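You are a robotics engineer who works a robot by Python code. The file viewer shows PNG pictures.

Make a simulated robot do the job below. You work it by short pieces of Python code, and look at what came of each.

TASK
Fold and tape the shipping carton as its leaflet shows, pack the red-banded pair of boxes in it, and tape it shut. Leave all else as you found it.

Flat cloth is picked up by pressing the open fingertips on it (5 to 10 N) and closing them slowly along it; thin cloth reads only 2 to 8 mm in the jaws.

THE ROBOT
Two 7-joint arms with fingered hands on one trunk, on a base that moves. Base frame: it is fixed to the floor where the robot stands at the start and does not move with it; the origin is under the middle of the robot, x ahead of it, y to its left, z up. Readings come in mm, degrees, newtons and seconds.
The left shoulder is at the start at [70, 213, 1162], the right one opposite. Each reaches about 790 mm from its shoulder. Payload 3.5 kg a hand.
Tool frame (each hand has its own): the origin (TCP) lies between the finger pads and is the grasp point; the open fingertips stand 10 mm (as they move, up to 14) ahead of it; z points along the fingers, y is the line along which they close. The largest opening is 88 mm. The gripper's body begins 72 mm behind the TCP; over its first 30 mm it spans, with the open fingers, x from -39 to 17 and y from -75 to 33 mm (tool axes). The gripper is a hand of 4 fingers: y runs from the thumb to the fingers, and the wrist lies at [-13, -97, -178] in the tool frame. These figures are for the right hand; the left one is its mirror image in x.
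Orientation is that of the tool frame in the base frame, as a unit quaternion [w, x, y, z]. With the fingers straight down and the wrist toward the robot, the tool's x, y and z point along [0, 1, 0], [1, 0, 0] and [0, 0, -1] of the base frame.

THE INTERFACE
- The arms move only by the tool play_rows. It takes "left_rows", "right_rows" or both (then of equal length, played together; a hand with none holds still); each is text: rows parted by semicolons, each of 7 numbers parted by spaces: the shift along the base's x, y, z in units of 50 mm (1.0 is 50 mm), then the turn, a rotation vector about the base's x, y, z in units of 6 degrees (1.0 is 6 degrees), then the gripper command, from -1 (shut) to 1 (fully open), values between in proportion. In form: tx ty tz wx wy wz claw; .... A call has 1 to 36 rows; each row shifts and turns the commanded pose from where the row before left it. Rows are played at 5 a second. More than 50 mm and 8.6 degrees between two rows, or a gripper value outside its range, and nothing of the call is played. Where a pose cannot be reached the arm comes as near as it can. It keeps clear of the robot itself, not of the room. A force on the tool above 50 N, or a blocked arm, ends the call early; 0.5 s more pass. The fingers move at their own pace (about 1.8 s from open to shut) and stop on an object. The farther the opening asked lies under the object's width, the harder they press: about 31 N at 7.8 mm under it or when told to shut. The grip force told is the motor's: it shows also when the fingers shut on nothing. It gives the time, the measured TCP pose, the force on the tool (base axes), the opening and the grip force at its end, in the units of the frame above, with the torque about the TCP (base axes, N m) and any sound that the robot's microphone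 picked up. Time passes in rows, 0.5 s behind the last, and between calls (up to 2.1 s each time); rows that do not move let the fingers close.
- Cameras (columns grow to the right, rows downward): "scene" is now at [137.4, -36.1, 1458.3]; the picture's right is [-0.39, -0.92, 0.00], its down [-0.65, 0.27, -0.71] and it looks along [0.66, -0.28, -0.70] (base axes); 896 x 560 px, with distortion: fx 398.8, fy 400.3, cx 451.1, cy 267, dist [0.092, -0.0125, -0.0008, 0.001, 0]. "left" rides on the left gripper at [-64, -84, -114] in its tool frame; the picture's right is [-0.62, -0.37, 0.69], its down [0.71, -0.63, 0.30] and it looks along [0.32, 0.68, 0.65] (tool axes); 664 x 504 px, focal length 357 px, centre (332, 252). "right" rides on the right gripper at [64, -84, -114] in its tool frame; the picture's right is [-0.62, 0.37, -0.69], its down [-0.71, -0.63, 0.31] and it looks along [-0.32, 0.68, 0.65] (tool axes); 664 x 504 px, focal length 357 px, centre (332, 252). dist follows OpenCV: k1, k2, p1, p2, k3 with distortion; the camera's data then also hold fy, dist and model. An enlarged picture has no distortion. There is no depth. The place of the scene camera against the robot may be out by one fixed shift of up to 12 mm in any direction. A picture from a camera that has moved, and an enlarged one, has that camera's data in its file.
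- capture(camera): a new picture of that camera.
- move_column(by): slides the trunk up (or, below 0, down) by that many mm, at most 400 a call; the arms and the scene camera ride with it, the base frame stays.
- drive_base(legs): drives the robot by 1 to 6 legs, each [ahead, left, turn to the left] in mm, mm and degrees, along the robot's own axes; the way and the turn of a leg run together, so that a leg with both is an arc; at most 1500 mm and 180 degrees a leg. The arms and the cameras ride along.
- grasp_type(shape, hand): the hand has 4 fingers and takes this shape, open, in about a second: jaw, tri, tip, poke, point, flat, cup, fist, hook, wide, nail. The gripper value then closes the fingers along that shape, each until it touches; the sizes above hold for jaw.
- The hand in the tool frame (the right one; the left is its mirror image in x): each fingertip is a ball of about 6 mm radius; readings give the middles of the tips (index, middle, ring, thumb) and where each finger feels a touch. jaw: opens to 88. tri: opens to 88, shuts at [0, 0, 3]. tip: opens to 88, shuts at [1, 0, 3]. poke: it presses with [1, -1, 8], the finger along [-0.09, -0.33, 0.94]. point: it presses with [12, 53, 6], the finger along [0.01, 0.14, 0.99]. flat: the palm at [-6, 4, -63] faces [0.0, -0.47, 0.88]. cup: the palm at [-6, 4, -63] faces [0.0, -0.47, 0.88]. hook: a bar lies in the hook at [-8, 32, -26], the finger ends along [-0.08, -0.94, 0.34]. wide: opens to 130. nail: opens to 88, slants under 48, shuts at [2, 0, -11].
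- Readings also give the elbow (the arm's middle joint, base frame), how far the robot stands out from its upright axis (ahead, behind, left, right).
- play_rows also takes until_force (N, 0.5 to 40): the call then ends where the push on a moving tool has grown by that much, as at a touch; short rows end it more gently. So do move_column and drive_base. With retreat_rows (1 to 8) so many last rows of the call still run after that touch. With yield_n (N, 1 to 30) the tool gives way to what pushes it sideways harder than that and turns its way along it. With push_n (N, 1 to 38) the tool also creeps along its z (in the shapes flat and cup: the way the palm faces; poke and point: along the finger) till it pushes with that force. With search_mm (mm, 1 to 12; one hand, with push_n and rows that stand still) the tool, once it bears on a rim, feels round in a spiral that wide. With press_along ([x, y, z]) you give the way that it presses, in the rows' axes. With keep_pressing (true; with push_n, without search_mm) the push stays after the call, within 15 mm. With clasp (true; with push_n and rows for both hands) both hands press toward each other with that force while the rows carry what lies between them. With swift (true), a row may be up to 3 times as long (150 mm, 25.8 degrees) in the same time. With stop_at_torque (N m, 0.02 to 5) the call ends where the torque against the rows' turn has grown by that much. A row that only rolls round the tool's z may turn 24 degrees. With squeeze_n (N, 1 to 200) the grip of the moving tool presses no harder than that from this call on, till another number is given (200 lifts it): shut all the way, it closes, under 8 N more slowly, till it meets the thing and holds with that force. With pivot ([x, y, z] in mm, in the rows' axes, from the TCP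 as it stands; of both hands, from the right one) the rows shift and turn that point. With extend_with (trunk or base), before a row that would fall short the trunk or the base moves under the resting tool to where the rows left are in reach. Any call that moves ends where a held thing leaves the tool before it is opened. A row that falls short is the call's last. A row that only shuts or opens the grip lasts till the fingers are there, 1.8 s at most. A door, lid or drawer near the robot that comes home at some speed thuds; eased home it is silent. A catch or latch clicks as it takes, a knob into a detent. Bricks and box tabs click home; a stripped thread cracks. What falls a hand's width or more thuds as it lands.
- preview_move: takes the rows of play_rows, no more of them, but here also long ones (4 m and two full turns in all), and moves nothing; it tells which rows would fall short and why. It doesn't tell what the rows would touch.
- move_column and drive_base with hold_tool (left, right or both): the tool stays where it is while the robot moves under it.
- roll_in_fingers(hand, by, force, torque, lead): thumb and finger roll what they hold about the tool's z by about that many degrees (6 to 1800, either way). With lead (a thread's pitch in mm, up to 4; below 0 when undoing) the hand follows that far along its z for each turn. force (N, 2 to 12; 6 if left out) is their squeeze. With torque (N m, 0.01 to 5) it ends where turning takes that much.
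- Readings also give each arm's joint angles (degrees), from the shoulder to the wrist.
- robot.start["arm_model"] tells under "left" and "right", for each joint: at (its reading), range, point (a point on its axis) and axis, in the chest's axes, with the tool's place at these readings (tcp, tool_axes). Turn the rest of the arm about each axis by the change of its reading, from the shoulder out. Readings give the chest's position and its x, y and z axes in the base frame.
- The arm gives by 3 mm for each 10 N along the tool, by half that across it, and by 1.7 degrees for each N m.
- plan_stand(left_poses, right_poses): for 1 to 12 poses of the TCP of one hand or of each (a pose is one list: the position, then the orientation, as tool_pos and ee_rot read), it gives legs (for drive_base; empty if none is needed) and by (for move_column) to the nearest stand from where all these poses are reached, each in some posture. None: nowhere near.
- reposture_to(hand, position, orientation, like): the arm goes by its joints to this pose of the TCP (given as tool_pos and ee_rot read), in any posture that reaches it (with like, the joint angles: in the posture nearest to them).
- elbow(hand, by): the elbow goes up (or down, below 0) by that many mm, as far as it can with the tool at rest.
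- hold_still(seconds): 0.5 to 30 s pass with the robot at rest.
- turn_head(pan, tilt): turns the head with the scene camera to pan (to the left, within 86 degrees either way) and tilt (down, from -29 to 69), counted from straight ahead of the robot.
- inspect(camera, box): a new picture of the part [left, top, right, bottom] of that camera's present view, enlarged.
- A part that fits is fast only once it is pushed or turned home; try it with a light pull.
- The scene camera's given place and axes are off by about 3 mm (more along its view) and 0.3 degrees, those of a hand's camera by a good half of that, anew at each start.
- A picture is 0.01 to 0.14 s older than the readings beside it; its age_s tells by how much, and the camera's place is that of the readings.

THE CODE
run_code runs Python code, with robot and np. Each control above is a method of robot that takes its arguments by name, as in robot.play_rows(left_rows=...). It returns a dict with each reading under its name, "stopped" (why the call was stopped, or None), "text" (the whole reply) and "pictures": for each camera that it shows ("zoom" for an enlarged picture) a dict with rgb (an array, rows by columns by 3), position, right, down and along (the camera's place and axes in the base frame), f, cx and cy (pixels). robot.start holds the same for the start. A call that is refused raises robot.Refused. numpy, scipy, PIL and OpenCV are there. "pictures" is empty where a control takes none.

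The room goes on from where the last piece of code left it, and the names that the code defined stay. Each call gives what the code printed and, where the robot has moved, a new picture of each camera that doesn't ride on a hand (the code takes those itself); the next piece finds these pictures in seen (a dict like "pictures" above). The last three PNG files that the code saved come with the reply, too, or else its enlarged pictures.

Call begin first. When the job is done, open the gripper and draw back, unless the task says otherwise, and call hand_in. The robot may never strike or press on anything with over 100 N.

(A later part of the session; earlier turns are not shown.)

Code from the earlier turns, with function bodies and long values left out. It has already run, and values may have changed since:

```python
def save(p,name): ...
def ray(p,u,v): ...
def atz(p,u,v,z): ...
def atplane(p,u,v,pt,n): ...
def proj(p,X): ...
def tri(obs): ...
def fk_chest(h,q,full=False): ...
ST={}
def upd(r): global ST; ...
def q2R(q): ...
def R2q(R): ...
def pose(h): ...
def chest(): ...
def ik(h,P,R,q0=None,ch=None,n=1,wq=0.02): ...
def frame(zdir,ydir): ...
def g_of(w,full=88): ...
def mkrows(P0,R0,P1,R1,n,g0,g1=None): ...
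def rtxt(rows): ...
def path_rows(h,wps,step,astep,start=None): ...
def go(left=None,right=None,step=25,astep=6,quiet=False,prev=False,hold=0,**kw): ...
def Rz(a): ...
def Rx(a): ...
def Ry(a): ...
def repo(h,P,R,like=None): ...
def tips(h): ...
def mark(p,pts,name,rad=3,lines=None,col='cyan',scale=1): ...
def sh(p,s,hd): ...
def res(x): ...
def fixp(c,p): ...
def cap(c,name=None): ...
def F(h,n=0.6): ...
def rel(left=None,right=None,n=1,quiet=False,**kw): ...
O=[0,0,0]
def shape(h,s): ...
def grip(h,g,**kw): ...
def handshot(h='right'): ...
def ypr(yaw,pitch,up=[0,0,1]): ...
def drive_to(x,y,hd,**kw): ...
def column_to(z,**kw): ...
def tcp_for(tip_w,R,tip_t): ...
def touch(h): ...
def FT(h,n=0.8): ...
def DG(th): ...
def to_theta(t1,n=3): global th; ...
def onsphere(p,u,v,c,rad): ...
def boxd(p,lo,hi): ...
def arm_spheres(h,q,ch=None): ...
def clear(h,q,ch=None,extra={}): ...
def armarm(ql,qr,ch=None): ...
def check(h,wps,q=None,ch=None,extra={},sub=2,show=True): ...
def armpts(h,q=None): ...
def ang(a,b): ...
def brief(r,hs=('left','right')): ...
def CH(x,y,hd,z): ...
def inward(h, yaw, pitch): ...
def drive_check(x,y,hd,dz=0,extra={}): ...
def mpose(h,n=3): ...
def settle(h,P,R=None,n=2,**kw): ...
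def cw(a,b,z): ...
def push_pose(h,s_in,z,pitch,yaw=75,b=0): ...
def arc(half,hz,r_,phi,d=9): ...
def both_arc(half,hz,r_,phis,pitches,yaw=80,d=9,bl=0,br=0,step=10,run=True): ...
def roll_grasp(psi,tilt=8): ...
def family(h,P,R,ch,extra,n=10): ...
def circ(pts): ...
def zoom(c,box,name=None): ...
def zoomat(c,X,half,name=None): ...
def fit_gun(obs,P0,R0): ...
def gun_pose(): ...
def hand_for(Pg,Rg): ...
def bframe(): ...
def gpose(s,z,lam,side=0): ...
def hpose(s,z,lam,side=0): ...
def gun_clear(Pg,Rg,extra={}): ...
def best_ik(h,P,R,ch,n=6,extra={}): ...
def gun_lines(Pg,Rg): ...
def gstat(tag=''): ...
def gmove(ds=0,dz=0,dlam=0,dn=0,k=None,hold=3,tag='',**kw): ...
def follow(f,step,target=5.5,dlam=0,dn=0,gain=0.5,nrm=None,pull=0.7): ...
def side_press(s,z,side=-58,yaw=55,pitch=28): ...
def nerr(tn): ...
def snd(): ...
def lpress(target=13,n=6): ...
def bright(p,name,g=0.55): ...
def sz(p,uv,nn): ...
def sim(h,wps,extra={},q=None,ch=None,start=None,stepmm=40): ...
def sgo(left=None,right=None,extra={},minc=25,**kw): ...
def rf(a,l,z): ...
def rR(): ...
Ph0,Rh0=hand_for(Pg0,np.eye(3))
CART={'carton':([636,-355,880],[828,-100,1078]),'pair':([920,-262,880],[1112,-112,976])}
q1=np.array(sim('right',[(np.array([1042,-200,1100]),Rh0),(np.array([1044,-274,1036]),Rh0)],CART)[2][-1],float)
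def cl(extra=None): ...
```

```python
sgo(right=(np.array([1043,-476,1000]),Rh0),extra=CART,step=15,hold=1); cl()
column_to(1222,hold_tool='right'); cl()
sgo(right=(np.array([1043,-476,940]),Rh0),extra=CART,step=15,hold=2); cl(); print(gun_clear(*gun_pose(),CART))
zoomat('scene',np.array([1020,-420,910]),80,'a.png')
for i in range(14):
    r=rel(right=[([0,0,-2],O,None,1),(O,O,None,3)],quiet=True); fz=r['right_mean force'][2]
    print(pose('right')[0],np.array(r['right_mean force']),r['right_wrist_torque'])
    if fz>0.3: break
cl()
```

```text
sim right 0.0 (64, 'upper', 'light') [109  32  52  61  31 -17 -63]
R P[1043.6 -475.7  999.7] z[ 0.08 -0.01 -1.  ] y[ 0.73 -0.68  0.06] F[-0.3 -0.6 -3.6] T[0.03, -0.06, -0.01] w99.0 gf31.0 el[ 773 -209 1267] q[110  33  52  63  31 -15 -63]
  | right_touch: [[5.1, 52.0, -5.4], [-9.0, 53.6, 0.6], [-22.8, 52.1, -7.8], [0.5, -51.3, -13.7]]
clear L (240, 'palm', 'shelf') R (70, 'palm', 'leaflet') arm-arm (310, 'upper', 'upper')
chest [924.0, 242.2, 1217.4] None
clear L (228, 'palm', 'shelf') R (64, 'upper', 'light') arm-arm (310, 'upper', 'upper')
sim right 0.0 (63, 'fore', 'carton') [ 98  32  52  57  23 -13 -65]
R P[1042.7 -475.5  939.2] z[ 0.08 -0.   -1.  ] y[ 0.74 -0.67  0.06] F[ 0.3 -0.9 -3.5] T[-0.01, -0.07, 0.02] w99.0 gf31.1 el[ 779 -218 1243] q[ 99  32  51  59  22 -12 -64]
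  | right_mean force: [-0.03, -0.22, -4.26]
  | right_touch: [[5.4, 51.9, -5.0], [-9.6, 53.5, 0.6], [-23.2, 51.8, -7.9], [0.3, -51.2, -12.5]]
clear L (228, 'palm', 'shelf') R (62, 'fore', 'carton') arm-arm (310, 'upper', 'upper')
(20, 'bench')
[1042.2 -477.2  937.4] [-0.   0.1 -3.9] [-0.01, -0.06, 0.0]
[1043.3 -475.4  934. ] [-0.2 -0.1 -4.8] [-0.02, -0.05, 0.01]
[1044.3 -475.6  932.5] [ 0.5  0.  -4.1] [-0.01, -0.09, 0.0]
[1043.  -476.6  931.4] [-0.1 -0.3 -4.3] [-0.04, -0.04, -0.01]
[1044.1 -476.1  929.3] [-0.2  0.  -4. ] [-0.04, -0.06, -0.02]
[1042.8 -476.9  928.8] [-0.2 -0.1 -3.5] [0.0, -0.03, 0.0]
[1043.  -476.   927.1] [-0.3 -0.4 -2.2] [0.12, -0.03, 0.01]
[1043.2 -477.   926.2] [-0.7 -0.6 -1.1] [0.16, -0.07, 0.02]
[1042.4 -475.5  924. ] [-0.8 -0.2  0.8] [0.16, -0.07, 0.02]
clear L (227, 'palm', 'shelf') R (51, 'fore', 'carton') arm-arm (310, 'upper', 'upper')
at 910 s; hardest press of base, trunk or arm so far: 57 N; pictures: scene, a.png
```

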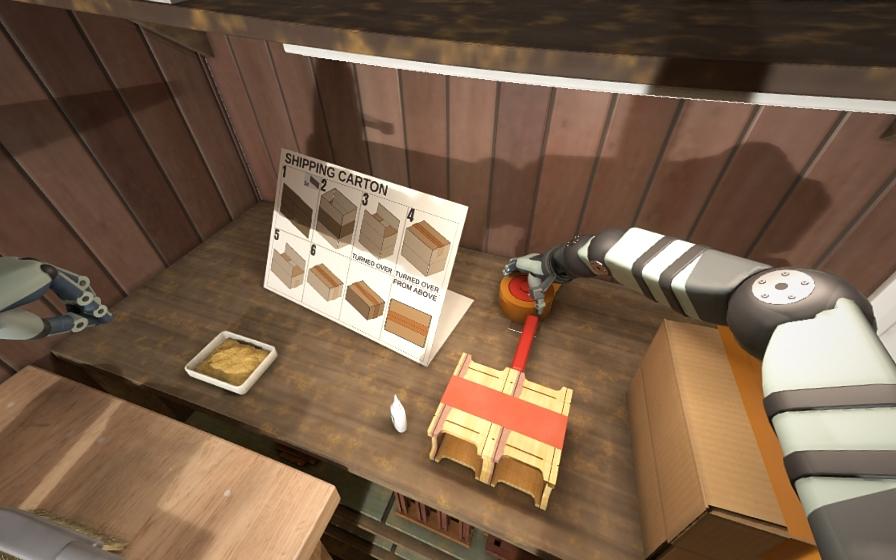

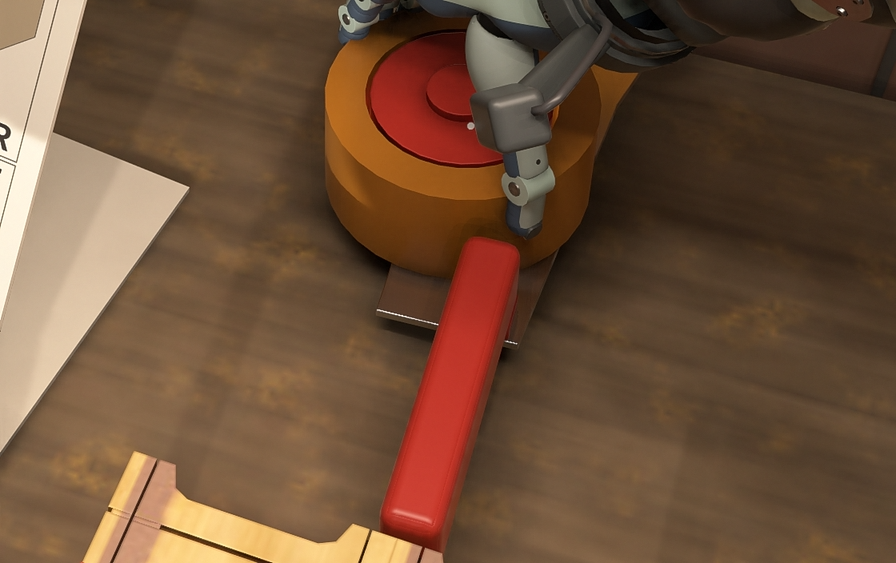

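```python
r=rel(right=[([0,0,-1.5],O,None,1),(O,O,None,3)],quiet=True); print(r['right_mean force'])
GUNPUT=pose('right'); GUNBASE=(list(ST['robot x, y, heading']),list(ST['chest position'])); print(GUNPUT,GUNBASE)
rel(right=[(O,O,0.75,3),(O,O,None,3)]); rel(right=[(O,O,1,2),(O,O,None,3)])
rel(right=[([0,0,20],O,None,3),([0,0,45],O,None,3),(O,O,None,2)]); cl()
p=cap('right','a.png'); zoomat('scene',np.array([1020,-440,910]),70,'b.png')
```

```text
[-1.05, 0.04, 3.47]
(array([1042.5, -475.5,  923.9]), array([[ 0.7,  0.7,  0.1],
       [ 0.7, -0.7, -0. ],
       [ 0.1,  0.1, -1. ]])) ([923.6, 245.9, -60.6], [922.9, 241.8, 1218.1])
R P[1042.1 -476.3  925.3] z[ 0.08  0.01 -1.  ] y[ 0.74 -0.67  0.05] F[0.  0.1 0. ] T[0.01, 0.01, 0.01] w113.6 gf0.0 el[ 784 -216 1232] q[ 97  31  51  57  21 -13 -64]
  | right_mean force: [0.11, -0.05, -0.78]
R P[1042.  -476.3  925.3] z[ 0.08  0.01 -1.  ] y[ 0.74 -0.67  0.05] F[0.7 0.4 0.2] T[-0.02, 0.01, 0.01] w130.0 gf0.0 el[ 784 -216 1232] q[ 97  31  51  57  21 -13 -64]
  | right_mean force: [-0.13, 0.15, 0.03]
R P[1042.5 -476.3  985.8] z[ 0.08 -0.   -1.  ] y[ 0.74 -0.67  0.06] F[0.6 0.7 0.5] T[-0.02, 0.0, 0.03] w130.0 gf0.1 el[ 774 -214 1269] q[105  32  50  61  26 -15 -62]
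  | right_mean force: [0.01, 0.23, 0.45]
clear L (227, 'palm', 'shelf') R (68, 'upper', 'light') arm-arm (310, 'upper', 'upper')
at 922 s; hardest press of base, trunk or arm so far: 57 N; pictures: scene, a.png, b.png
```

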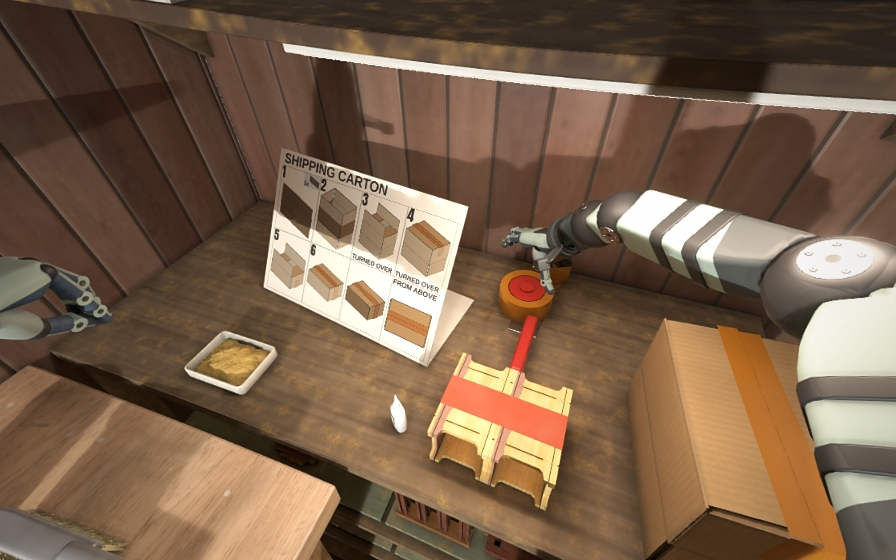

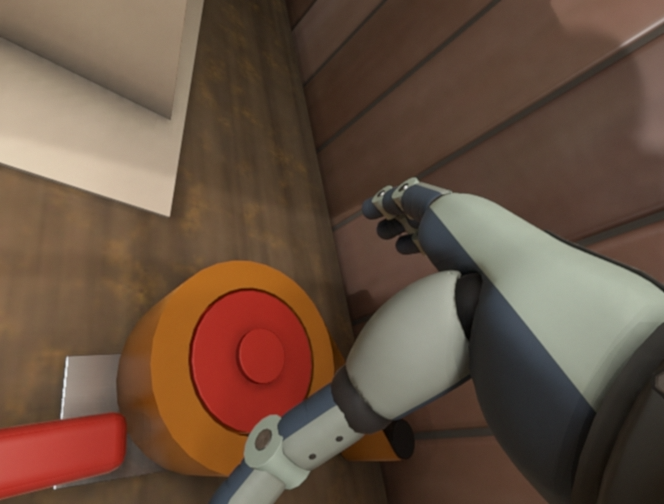

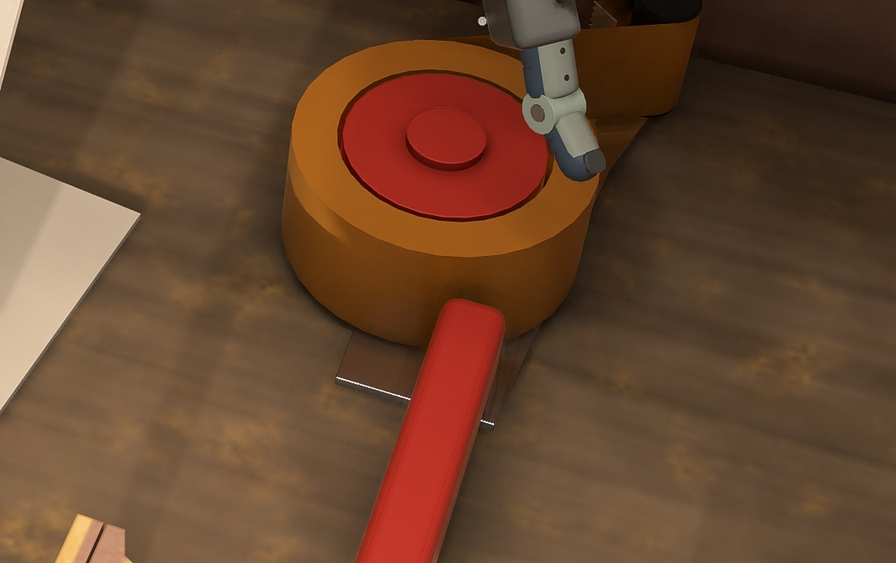

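```python
pA=zoomat('scene',np.array([1015,-190,935]),95,'a.png')
column_to(1196,hold_tool='right')
sgo(right=(np.array([1043,-476,1035]),Rh0),extra=CART,step=15,hold=1); cl()
print(drive_check(920,440,-60.5,extra=CART))
drive_to(920,440,-60.5); cl()
sgo(right=(np.array([1000,-230,1110]),Rh0),extra=CART,step=20,hold=2); cl()
pB=cap('right','b.png')
```

```text
chest [923.9, 241.5, 1199.0] None
sim right 0.0 (54, 'upper', 'light') [113  32  51  61  32 -19 -62]
R P[1044.  -477.  1034.8] z[ 0.07 -0.   -1.  ] y[ 0.73 -0.68  0.05] F[ 0.2  0.3 -0.1] T[0.01, 0.02, 0.01] w130.0 gf0.1 el[ 776 -204 1288] q[114  32  50  62  32 -19 -61]
clear L (238, 'palm', 'shelf') R (51, 'upper', 'light') arm-arm (310, 'upper', 'upper')
(32, 'tip', 'leaflet', 'right')
base [919.9, 437.7, -60.7] None chest [917.8, 436.9, 1199.2]
clear L (280, 'upper', 'wb') R (78, 'palm', 'leaflet') arm-arm (310, 'upper', 'upper')
sim right 0.0 (63, 'fore', 'shelf') [129  41  50  80  42 -17 -59]
R P[ 999.8 -231.  1108.7] z[ 0.08 -0.   -1.  ] y[ 0.73 -0.68  0.06] F[-0.9  0.3  0.1] T[0.0, 0.02, -0.01] w130.0 gf0.0 el[ 704   17 1335] q[130  42  49  81  41 -17 -59]
  | right_mean force: [-0.14, 0.53, -0.12]
clear L (280, 'upper', 'wb') R (65, 'fore', 'shelf') arm-arm (310, 'upper', 'upper')
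at 932 s; hardest press of base, trunk or arm so far: 57 N; pictures: scene, a.png, b.png
```

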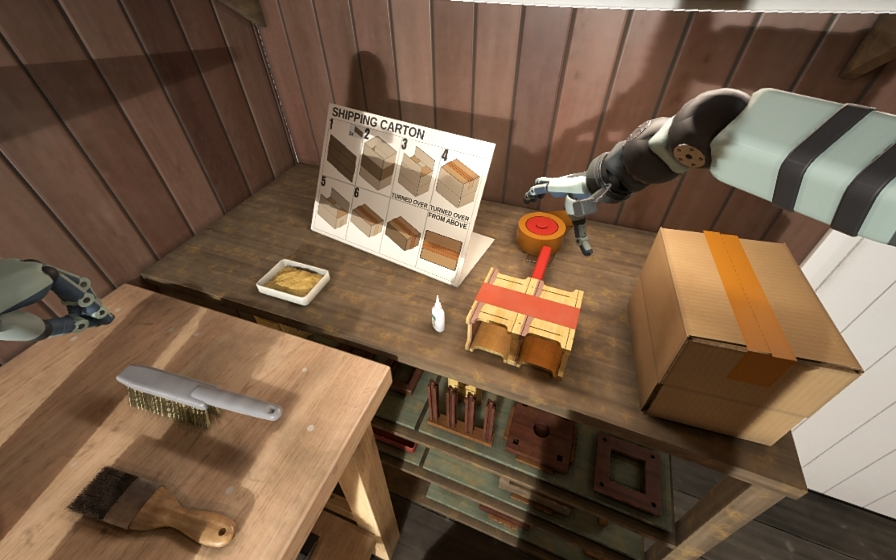

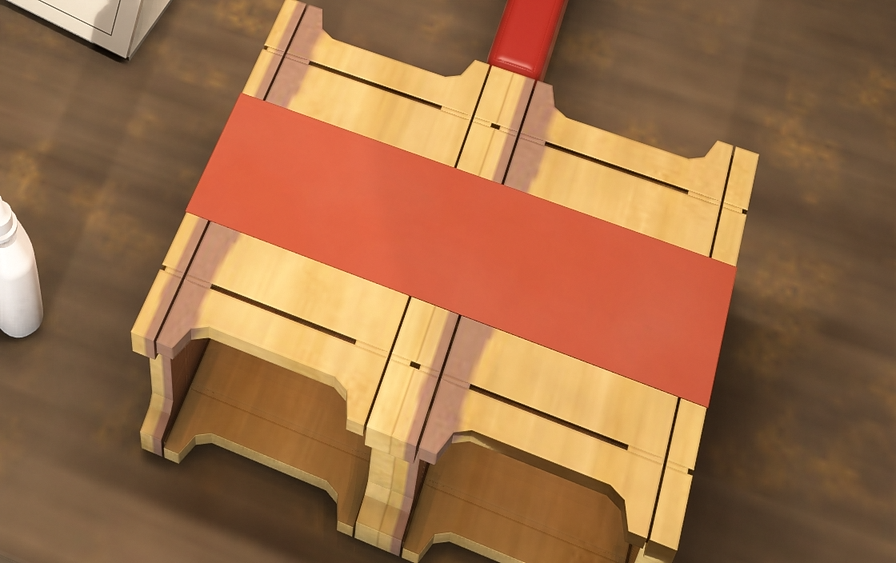

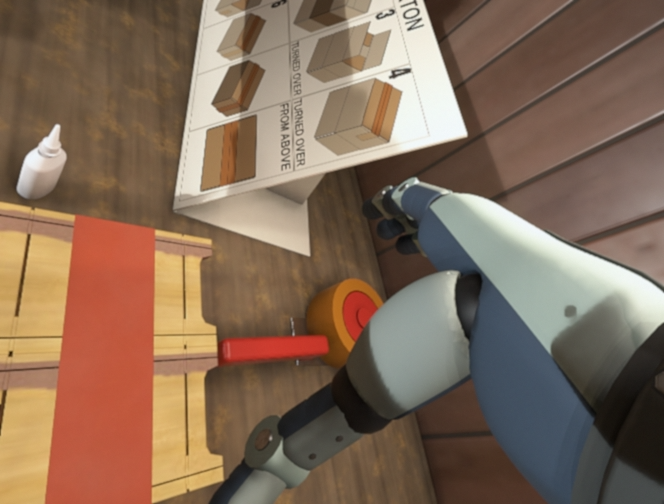

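```python
pC=zoomat('scene',np.array([1015,-190,935]),70,'a.png')
pD=zoom('right',[0,180,260,504],'b.png')
for nm,uv in [('FL',(131,332)),('FR',(678,546)),('BR',(759,155)),('BL',(285,-3)),('cutL1',(207,327)),('cutL2',(337,378)),('cutR1',(476,431)),('cutR2',(608,483)),('bcutL1',(334,41)),('bcutL2',(447,77)),('bcutR1',(566,117)),('bcutR2',(690,158)),('midF',(392,437)),('midB',(511,72)),('band',(186,211)),('band',(243,94)),('band',(737,267)),('band',(707,407))]:
    print(nm,np.round(atz(pA,*uv,972),1))
print('floor',[np.round(atz(pA,*uv,879.5),1) for uv in [(141,450),(178,462),(352,538),(402,557),(213,446),(325,490)]])
```

```text
FL [1106.5 -122.5  972. ]
FR [ 931.6 -115.7  972. ]
BR [ 924.7 -253.5  972. ]
BL [1100.3 -261.7  972. ]
cutL1 [1084.1 -132.1  972. ]
cutL2 [1040.  -130.1  972. ]
cutR1 [ 995.1 -128.6  972. ]
cutR2 [ 954.1 -126.7  972. ]
bcutL1 [1077.3 -249.1  972. ]
bcutL2 [1034.5 -248.   972. ]
bcutR1 [ 990.8 -246.1  972. ]
bcutR2 [ 947.1 -244.3  972. ]
midF [1018.9 -118.3  972. ]
midB [1013.2 -257.7  972. ]
band [1104.6 -167.7  972. ]
band [1101.4 -217.   972. ]
band [ 926.6 -209.2  972. ]
band [ 929.3 -159.5  972. ]
floor [array([1107. , -123.9,  879.5]), array([1093.1, -124.3,  879.5]), array([1027.8, -120.4,  879.5]), array([1010. , -120.2,  879.5]), array([1083.3, -133.7,  879.5]), array([1041.2, -132.5,  879.5])]
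at 935 s; hardest press of base, trunk or arm so far: 57 N; pictures: a.png, b.png
```

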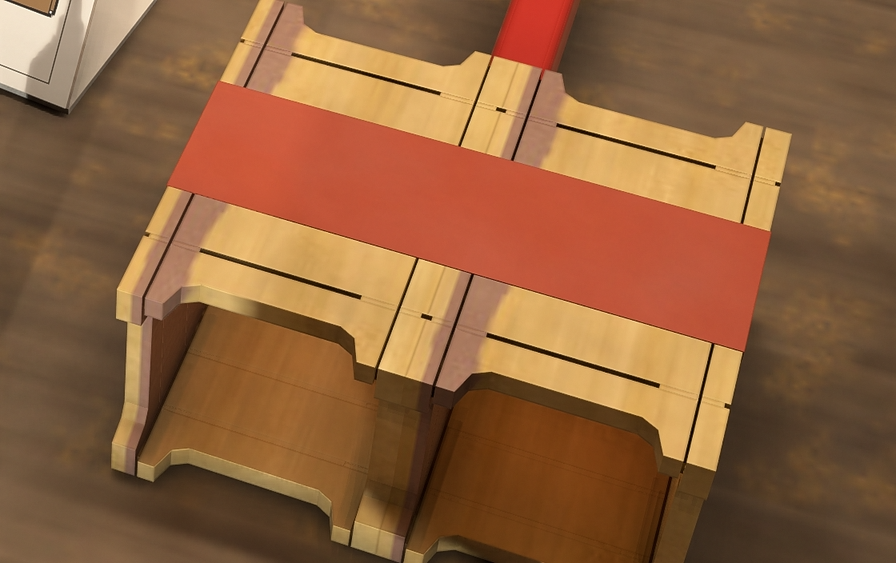

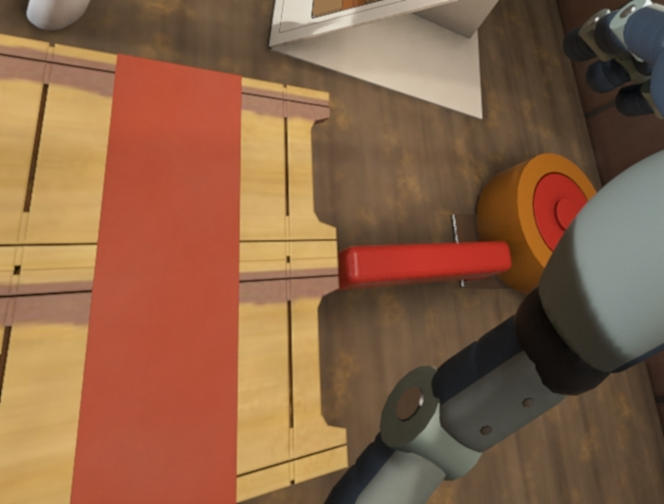

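```python
PC=np.array([1015.8,-188.4,0]); PY=-2.4
def pw(a,b,z): return PC+Rz(PY)@np.array([a,b,0])+[0,0,z]
Rp=roll_grasp(-90+PY,0); print(tips('right'),ST['right_fingertips'])
EX={'carton':CART['carton']}
sgo(right=[(pw(-35,0,1060),Rp),(pw(-35,0,990),Rp)],extra=EX,step=20,hold=2)
print(tips('right'))
zoomat('scene',pw(-35,0,975),60,'a.png'); cap('right','b.png')
```

```text
[[1053.2 -274.5 1125.4]
 [1043.7 -286.5 1123.8]
 [1035.3 -295.8 1126.2]
 [ 946.7 -183.3 1118.1]] [[5.0, 69.6, -12.4], [-10.4, 70.7, -11.5], [-22.8, 71.0, -14.5], [-0.3, -70.7, -13.6]]
sim right 0.0 (80, 'fore', 'shelf') [120  29  48  95  64  13   4]
R P[ 981.8 -189.3  990.3] z[-0.01 -0.   -1.  ] y[-0.04 -1.    0.  ] F[ 0.8 -0.4  0.4] T[-0.04, 0.01, 0.01] w130.0 gf0.0 el[ 777    2 1316] q[120  29  49  95  66  14   4]
  | right_mean force: [0.08, 0.05, -0.02]
[[ 983.8 -259.  1003. ]
 [ 968.4 -259.4 1002.2]
 [ 956.  -259.2 1005.2]
 [ 984.7 -118.6 1003.6]]
at 943 s; hardest press of base, trunk or arm so far: 57 N; pictures: scene, a.png, b.png
```

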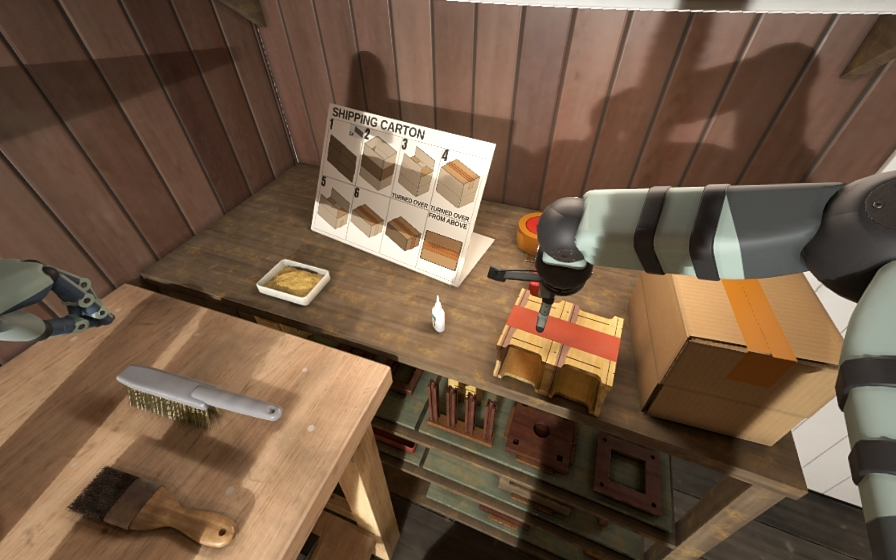

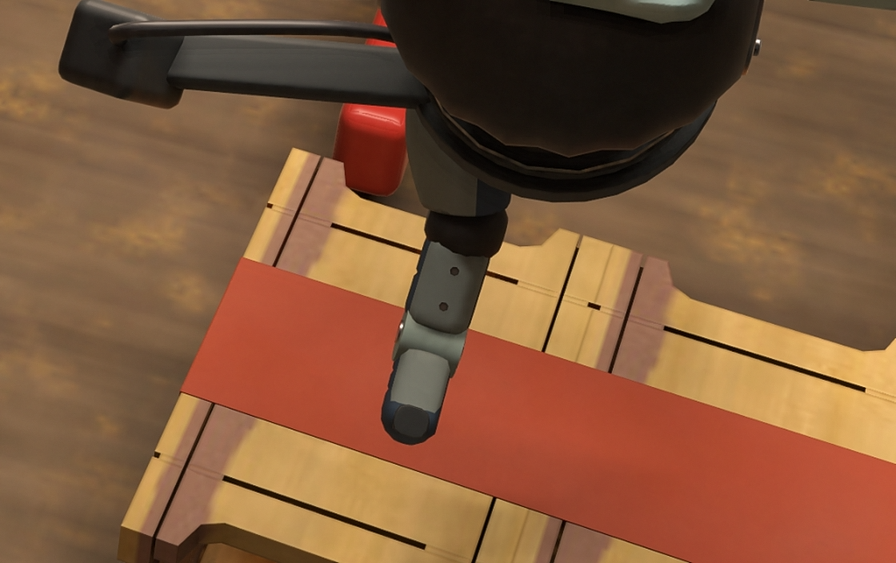

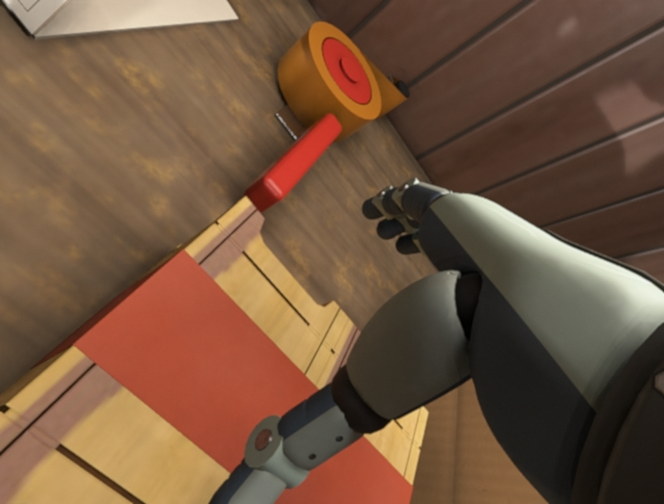

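```python
print(ST['text'])
rel(right=[([0,0,70],O,None,4),(O,O,None,2)]); cl(EX)
pA=zoom('scene',[470,260,650,430],'a.png'); cap('right','b.png')
```

```text
time_s: 941.1
left_tool_pos: [1404.5, 164.0, 1174.8]
left_ee_rot: [0.219, 0.975, 0.039, 0.009]
left_contact_force: [1.1, -0.5, 0.5]
left_mean force: [0.04, -0.12, 0.11]
left_wrist_torque: [0.04, 0.04, 0.0]
left_width: 0.0
left_grasp_force: 11.8
left_shape: jaw
left_fingertips: [[-5.3, 3.5, 3.9], [9.2, 2.4, 2.6], [24.0, 2.3, 0.7], [1.6, 1.2, 1.1]]
left_joint angles: [143.4, 86.4, 68.0, 123.8, 53.7, -2.4, -69.5]
left_elbow: [1406.5, 594.2, 1227.2]
right_tool_pos: [981.8, -189.3, 990.3]
right_ee_rot: [0.002, 1.0, -0.022, -0.003]
right_contact_force: [0.8, -0.4, 0.4]
right_mean force: [0.08, 0.05, -0.02]
right_wrist_torque: [-0.04, 0.01, 0.01]
right_width: 130.0
right_grasp_force: 0.0
right_shape: wide
right_fingertips: [[5.0, 69.6, -12.4], [-10.4, 70.7, -11.5], [-22.8, 71.0, -14.5], [-0.3, -70.7, -13.6]]
right_joint angles: [119.7, 28.9, 49.4, 94.7, 65.6, 13.6, 3.7]
right_elbow: [777.3, 2.5, 1316.2]
right joints allow a turn about the tool's z of: [70.0, -160.0]
trunk travel left (down, up): [-762.0, 78.0]
robot x, y, heading: [919.9, 437.6, -60.7]
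stands out: [652.0, 265.0, 573.0, 412.0]
chest position: [918.1, 437.5, 1199.9]
chest axes: [[0.4903, -0.8715, -0.0028], [0.8715, 0.4903, -0.0008], [0.0021, -0.002, 1.0]]
head pan, tilt: [-10.1, 42.0]
hardest press of base, trunk or arm so far: 57 N
stops so far: 1
R P[ 981.2 -188.2 1061.3] z[-0.01 -0.   -1.  ] y[-0.04 -1.    0.  ] F[-0.5 -0.3 -0.2] T[0.01, -0.01, 0.01] w130.0 gf0.1 el[ 766   23 1355] q[128  29  51  94  71   6   1]
  | right_mean force: [-0.46, 0.5, 0.39]
clear L (280, 'upper', 'wb') R (128, 'palm', 'carton') arm-arm (310, 'upper', 'upper')
at 947 s; hardest press of base, trunk or arm so far: 57 N; pictures: scene, a.png, b.png
```

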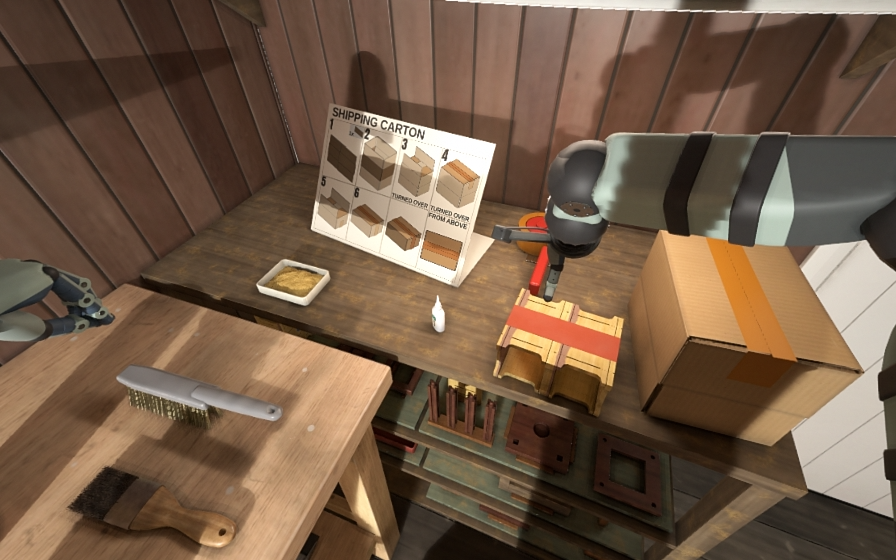

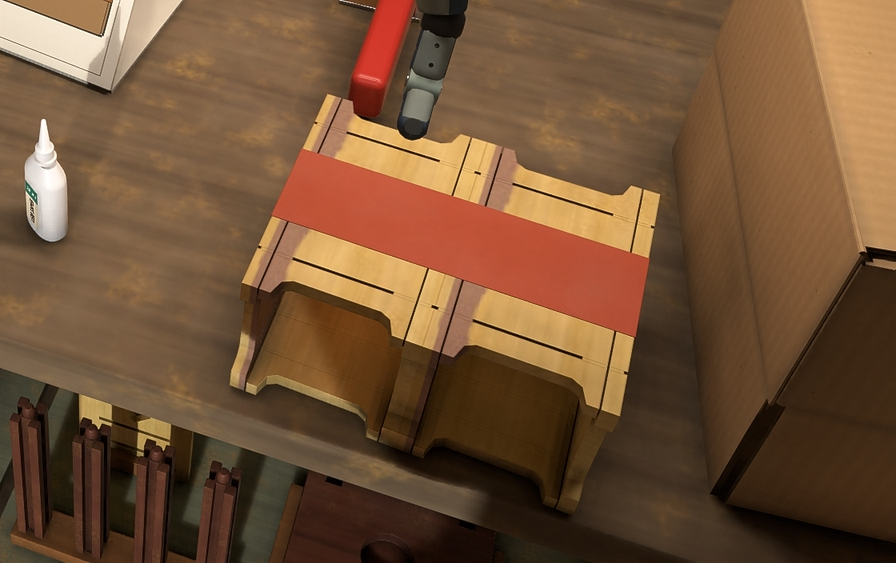

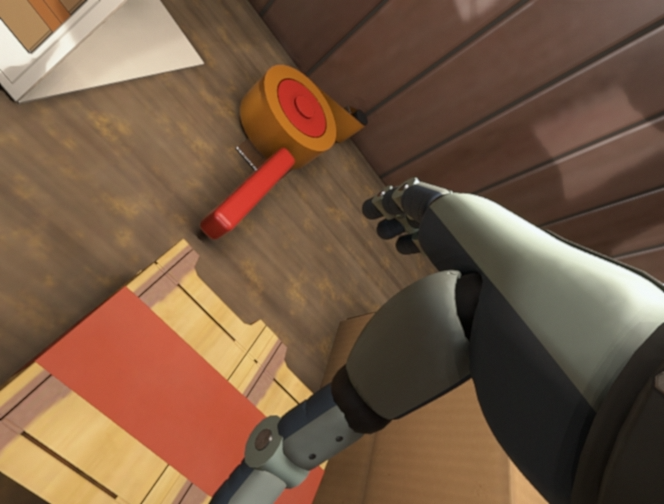

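```python
pts=[atz(pA,*uv,972) for uv in [(240,284),(620,414),(660,193),(328,94)]]
print(np.round(pts,1)); PC=np.mean(pts,0)*[1,1,0]; d=(pts[0]-pts[1])+(pts[3]-pts[2]); PY=np.degrees(np.arctan2(d[1],d[0])); print(PC,PY)
print('floor',[np.round(atz(pA,*uv,879.5),1) for uv in [(230,386),(572,514),(711,494),(672,152)]], 'edge',np.round(atz(pA,200,400,879.5)))
```

```text
[[1043.8  -84.7  972. ]
 [ 868.8  -71.9  972. ]
 [ 856.3 -210.7  972. ]
 [1030.4 -224.8  972. ]]
[ 949.8 -148.     0. ] -4.407239332230588
floor [array([1043. ,  -88.8,  879.5]), array([867.6, -74.5, 879.5]), array([ 803.8, -107.9,  879.5]), array([ 827.9, -339.9,  879.5])] edge [1056.  -75.  880.]
at 947 s; hardest press of base, trunk or arm so far: 57 N; pictures: none, as the robot has not moved
```

```python
CART['pair']=([855,-226,880],[1045,-70,974])
Rp=roll_grasp(-90+PY,0)
sgo(right=[(pw(52,0,1040),Rp),(pw(52,0,985),Rp)],extra=EX,step=15,hold=2)
print(tips('right'))
zoomat('scene',pw(20,0,950),75,'a.png'); cap('right','b.png')
```

```text
sim right 0.0 (131, 'wr2', 'carton') [119  24  50  99  69  14  14]
R P[1002.1 -150.9  984.4] z[ 0.  0. -1.] y[-0.07 -1.   -0.  ] F[ 0.4  0.3 -0.5] T[0.0, -0.01, -0.02] w130.0 gf0.0 el[ 798   13 1327] q[121  24  48 101  68  13  16]
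  | right_mean force: [0.36, 0.07, 0.21]
[[1002.  -220.7  996.7]
 [ 986.6 -220.7  995.7]
 [ 974.2 -220.1  998.7]
 [1006.8  -80.4  998.2]]
at 953 s; hardest press of base, trunk or arm so far: 57 N; pictures: scene, a.png, b.png
```

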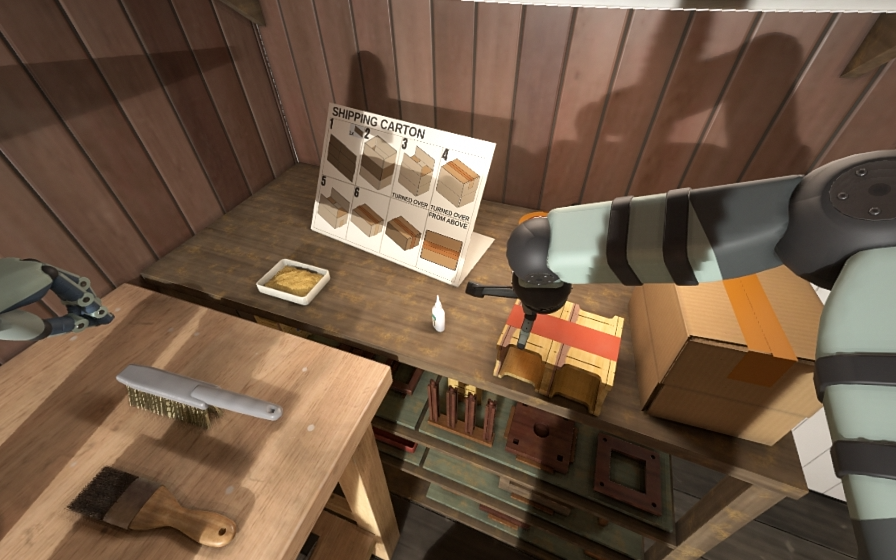

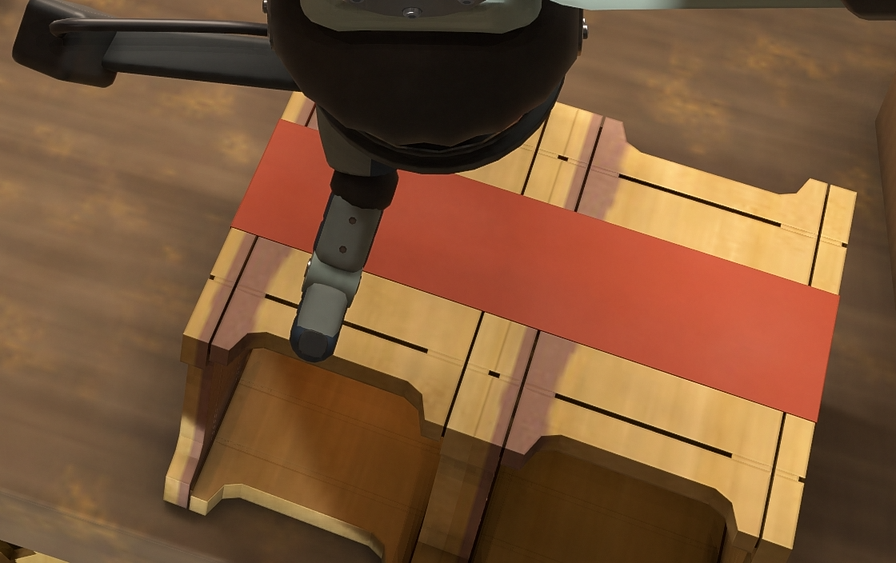

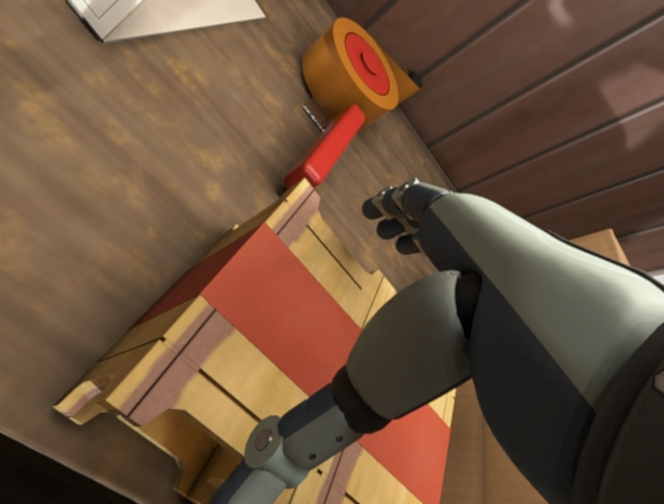

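```python
rel(right=[([0,0,-12],O,None,3),(O,O,None,2)],quiet=True)
for i in range(10):
    r=rel(right=[([0,0,-2.5],O,None,1),(O,O,None,3)],quiet=True); fz=np.array(r['right_mean force'])
    print(np.round(tips('right')[:,2],1),fz,r.get('right_touch'))
    if np.linalg.norm(fz)>1.5 or r.get('right_touch'): break
zoomat('scene',pw(40,30,960),45,'a.png'); zoom('right',[230,150,480,340],'b.png')
```

```text
[980.9 979.9 982.9 982.4] [ 0.4  0.1 -0.1] None
[979.2 978.2 981.2 980.7] [-0.1  0.2 -0.1] None
[976.9 975.9 978.9 978.4] [-0.1 -0.1 -0.1] None
[973.1 972.1 975.1 974.6] [ 0.   0.1 -0.4] None
[972.1 971.1 974.1 973.6] [-0.2  0.1 -0.1] None
[969.1 968.1 971.1 970.6] [-0.2  0.4  0.3] None
[967.7 966.4 969.4 968.6] [ 0.  -0.1  0.2] [[5.6, 65.2, -12.9], None, None, None]
at 965 s; hardest press of base, trunk or arm so far: 57 N; pictures: scene, a.png, b.png
```

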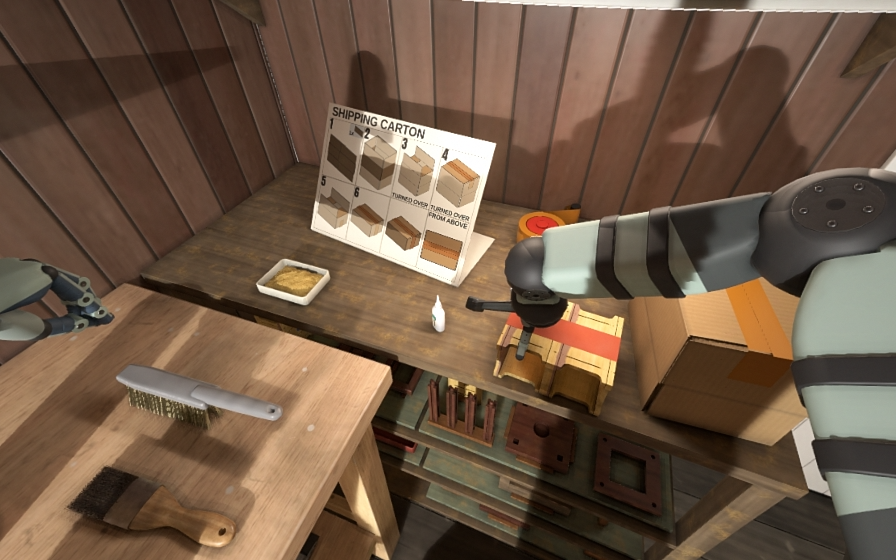

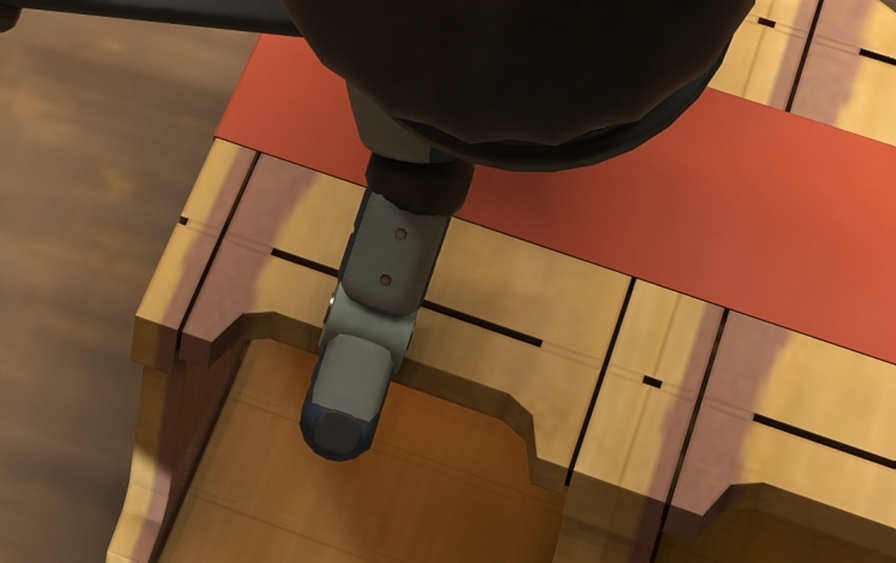

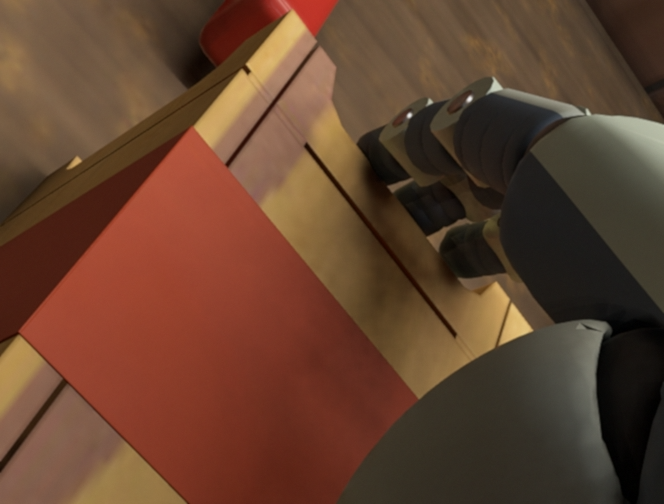

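```python
r=rel(right=[([0,-3,0],O,None,1),(O,O,None,3)],quiet=True); print(tips('right'),r.get('right_touch'))
for i in range(5):
    r=rel(right=[([0,0,-2.5],O,None,1),(O,O,None,3)],quiet=True); fz=np.array(r['right_mean force'])
    print(np.round(tips('right')[:,2],1),fz,r.get('right_touch'))
    if np.linalg.norm(fz)>1.5: break
print(tips('right'),ST['right_fingertips'])
zoomat('scene',pw(40,30,960),45,'a.png'); zoom('right',[230,150,480,340],'b.png')
```

```text
[[1000.8 -223.4  966.8]
 [ 985.3 -223.   966.2]
 [ 972.9 -222.4  969.2]
 [1005.5  -82.7  968.7]] None
[963.5 962.9 965.9 965.2] [0.1 0.2 0.6] None
[962.5 962.  965.  964.4] [-0.5  0.1  3.8] [None, None, None, [-0.4, -54.8, -15.8]]
[[1001.7 -224.8  962.5]
 [ 986.2 -224.4  962. ]
 [ 973.8 -223.8  965. ]
 [1006.5  -83.4  964.4]] [[5.1, 70.0, -12.0], [-10.4, 70.7, -11.5], [-22.8, 71.0, -14.5], [-0.3, -71.4, -13.3]]
at 972 s; hardest press of base, trunk or arm so far: 57 N; pictures: scene, a.png, b.png
```

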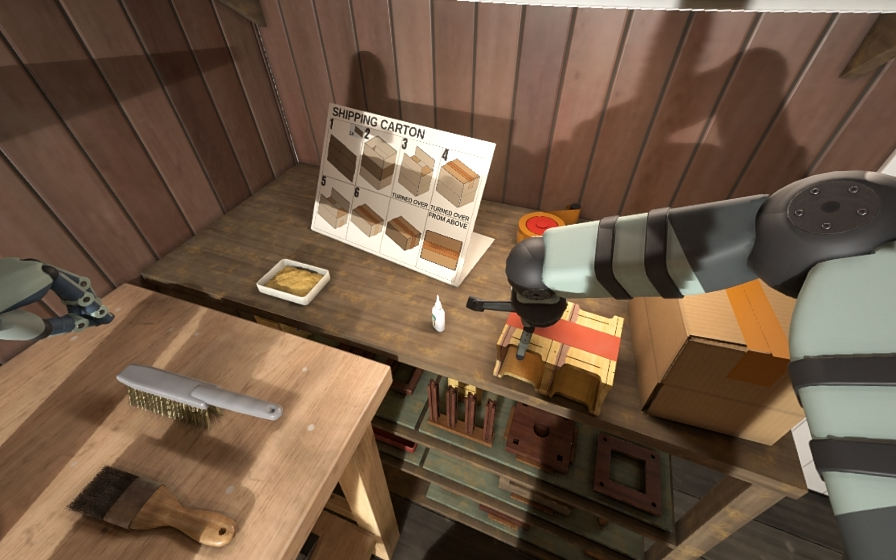

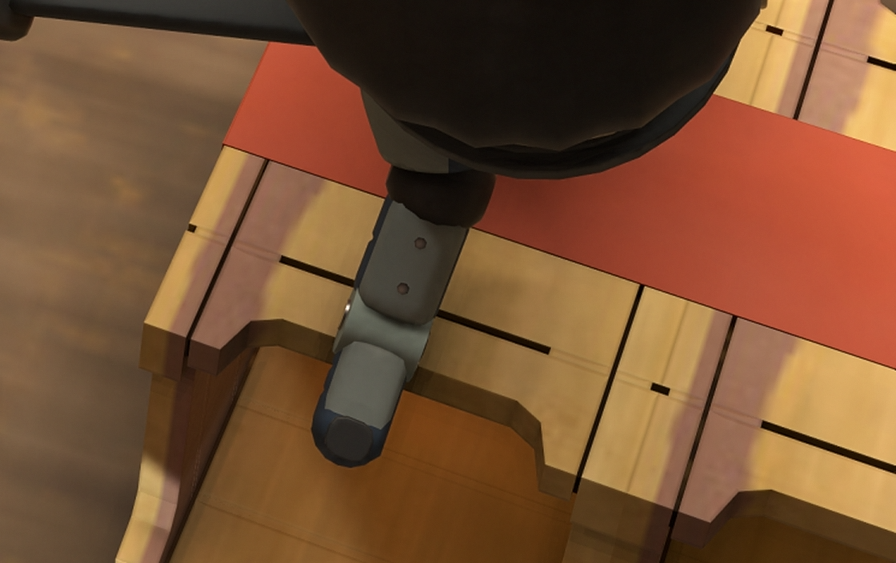

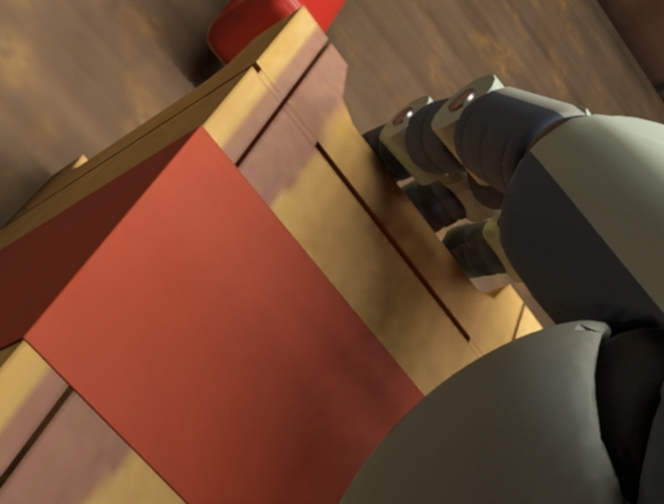

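```python
rel(right=[([0,0,20],O,None,3),([0,0,70],O,None,4),(O,O,None,1)],quiet=True)
def clasp_pose(h,C,yaw,half,th):
    s=1 if h=='left' else -1
    R=Rz(yaw)@Rx(th)@frame([-s,0,0],[0,-1,0]); return (np.array(C,float)+Rz(yaw)@np.array([s*(half+9),0,0]),R)
E2={'pair':CART['pair'],'gun':([960,-595,880],[1100,-278,940])}
for by,cz in [(372,1200),(372,1250),(300,1200),(300,1250),(300,1150)]:
    ch=CH(730,by,-90,cz)
    for h in ('left','right'):
        seq=[clasp_pose(h,(729,-233,1035),5,87,15),clasp_pose(h,(729,-260,1100),3,87,25),clasp_pose(h,(729,-330,1100),0,87,95),clasp_pose(h,(729,-350,1003),0,87,105),clasp_pose(h,(729,-320,1003),0,87,15),clasp_pose(h,(729,-330,1040),0,87,60),clasp_pose(h,(729,-330,950),0,87,105)]
        q0=ik(h,*seq[0],q0=[90,50,70,90,0,-30,-60],ch=ch)[0][1]
        e,c,qs=sim(h,seq,E2,q=q0,ch=ch,start=seq[0]); print(by,cz,h,e,c,qs[0],qs[3],qs[-1])
```

```text
372 1200 left 60.6 (-32, 'fore', 'pair') [67 53 93 93 -3 -8 -4] [ 85   9  52  11   0 -80  94] [ 80   9  52  11   0 -78  90]
372 1200 right 60.9 (61, 'palm', 'bench') [ 71  47  91  78   0 -27  -4] [ 85  10  53  11   0 -80  94] [ 80  10  52  11   0 -79  90]
372 1250 left 67.2 (-18, 'fore', 'pair') [ 65  49  86  87 -11 -11  -5] [ 80   9  52  11   0 -76  91] [ 76   9  52  11   0 -74  87]
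372 1250 right 67.5 (67, 'palm', 'bench') [ 64  43  93  71  -2 -30  -8] [ 80   9  52  11   0 -76  91] [ 76   9  52  11   0 -74  87]
300 1200 left 34.3 (-6, 'wr', 'pair') [ 72  62  81 111 -12   0  -5] [ 84  10  52  11   0 -90  91] [ 78  10  52  11   0 -88  87]
300 1200 right 33.7 (55, 'palm', 'bench') [ 74  58  82  99  -7 -18  -3] [ 84  10  52  11   0 -90  91] [ 78  10  52  11   0 -88  87]
300 1250 left 24.1 (-10, 'wr', 'pair') [ 67  59  77 105 -19  -3  -8] [ 79  10  52  11   0 -86  88] [ 74  10  53  11   0 -83  84]
300 1250 right 23.5 (58, 'palm', 'bench') [ 67  55  82  93 -12 -20  -7] [ 79  10  52  11   0 -86  88] [ 74  10  53  11   0 -83  83]
300 1150 left 42.0 (-4, 'fore', 'leaflet') [ 83  65  77 115  -7   2   1] [ 88  10  52  11   0 -94  95] [ 82  13  52  14 -19 -90 107]
300 1150 right 41.4 (55, 'palm', 'bench') [ 79  61  85 103  -1 -16   1] [ 88  10  52  11   0 -94  95] [ 82  13  52  14 -18 -91 106]
at 976 s; hardest press of base, trunk or arm so far: 57 N; pictures: scene
```

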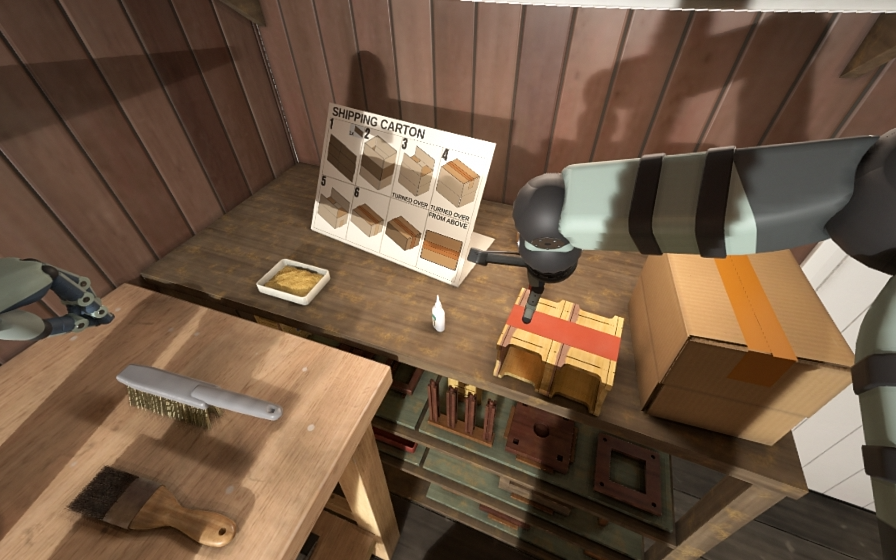

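```python
for by,cz in [(280,1200),(280,1250),(250,1200),(250,1250),(250,1150)]:
    ch=CH(730,by,-90,cz)
    for h in ('left','right'):
        seq=[clasp_pose(h,(729,-233,1035),5,87,20),clasp_pose(h,(729,-260,1110),3,87,30),clasp_pose(h,(729,-300,1110),0,87,100),clasp_pose(h,(729,-310,1003),0,87,110),clasp_pose(h,(729,-277,1033),0,110,20),clasp_pose(h,(729,-290,1070),0,87,60),clasp_pose(h,(729,-305,952),0,87,110)]
        q0=ik(h,*seq[0],q0=[90,50,70,90,0,-30,-60],ch=ch)[0][1]
        e,c,qs=sim(h,seq,E2,q=q0,ch=ch,start=seq[0]); print(by,cz,h,e,c,qs[0],qs[3],qs[-1])
```

```text
280 1200 left 0.0 (19, 'palm', 'gun') [ 78  65  74 116 -11   2   0] [ 94  22  60  42  40 -77  61] [ 88  21  59  40  33 -75  63]
280 1200 right 0.0 (57, 'palm', 'bench') [ 77  61  78 104  -5 -15   1] [ 93  21  60  41  42 -78  59] [ 87  21  59  39  33 -76  62]
280 1250 left 0.0 (19, 'palm', 'gun') [ 69  62  74 110 -17  -1  -5] [ 87  19  58  35  35 -78  61] [ 80  16  56  29  25 -79  65]
280 1250 right 0.0 (57, 'palm', 'bench') [ 70  58  79  98  -9 -17  -3] [ 87  18  58  34  36 -79  59] [ 79  16  56  28  25 -80  64]
250 1200 left 0.0 (19, 'palm', 'gun') [ 78  69  71 122 -13   5  -3] [ 95  31  66  58  44 -66  61] [ 89  30  65  56  37 -65  61]
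250 1200 right 0.0 (57, 'palm', 'bench') [ 79  65  75 111  -7 -12   0] [ 94  31  67  57  46 -67  59] [ 89  30  65  56  39 -65  59]
250 1250 left 0.0 (19, 'palm', 'gun') [ 69  65  70 116 -19   2  -8] [ 89  28  65  53  40 -66  58] [ 83  26  62  49  33 -67  59]
250 1250 right 0.0 (57, 'palm', 'bench') [ 71  62  75 105 -12 -15  -5] [ 88  28  66  52  43 -67  56] [ 82  26  63  48  34 -67  58]
250 1150 left 0.0 (19, 'palm', 'gun') [ 85  72  74 127  -4   6   4] [100  32  68  60  49 -68  62] [ 95  32  67  61  42 -65  62]
250 1150 right 0.0 (57, 'palm', 'bench') [ 80  68  84 115   2 -11   4] [ 99  31  70  57  55 -68  56] [ 94  32  69  59  48 -65  58]
at 976 s; hardest press of base, trunk or arm so far: 57 N; pictures: none, as the robot has not moved
```

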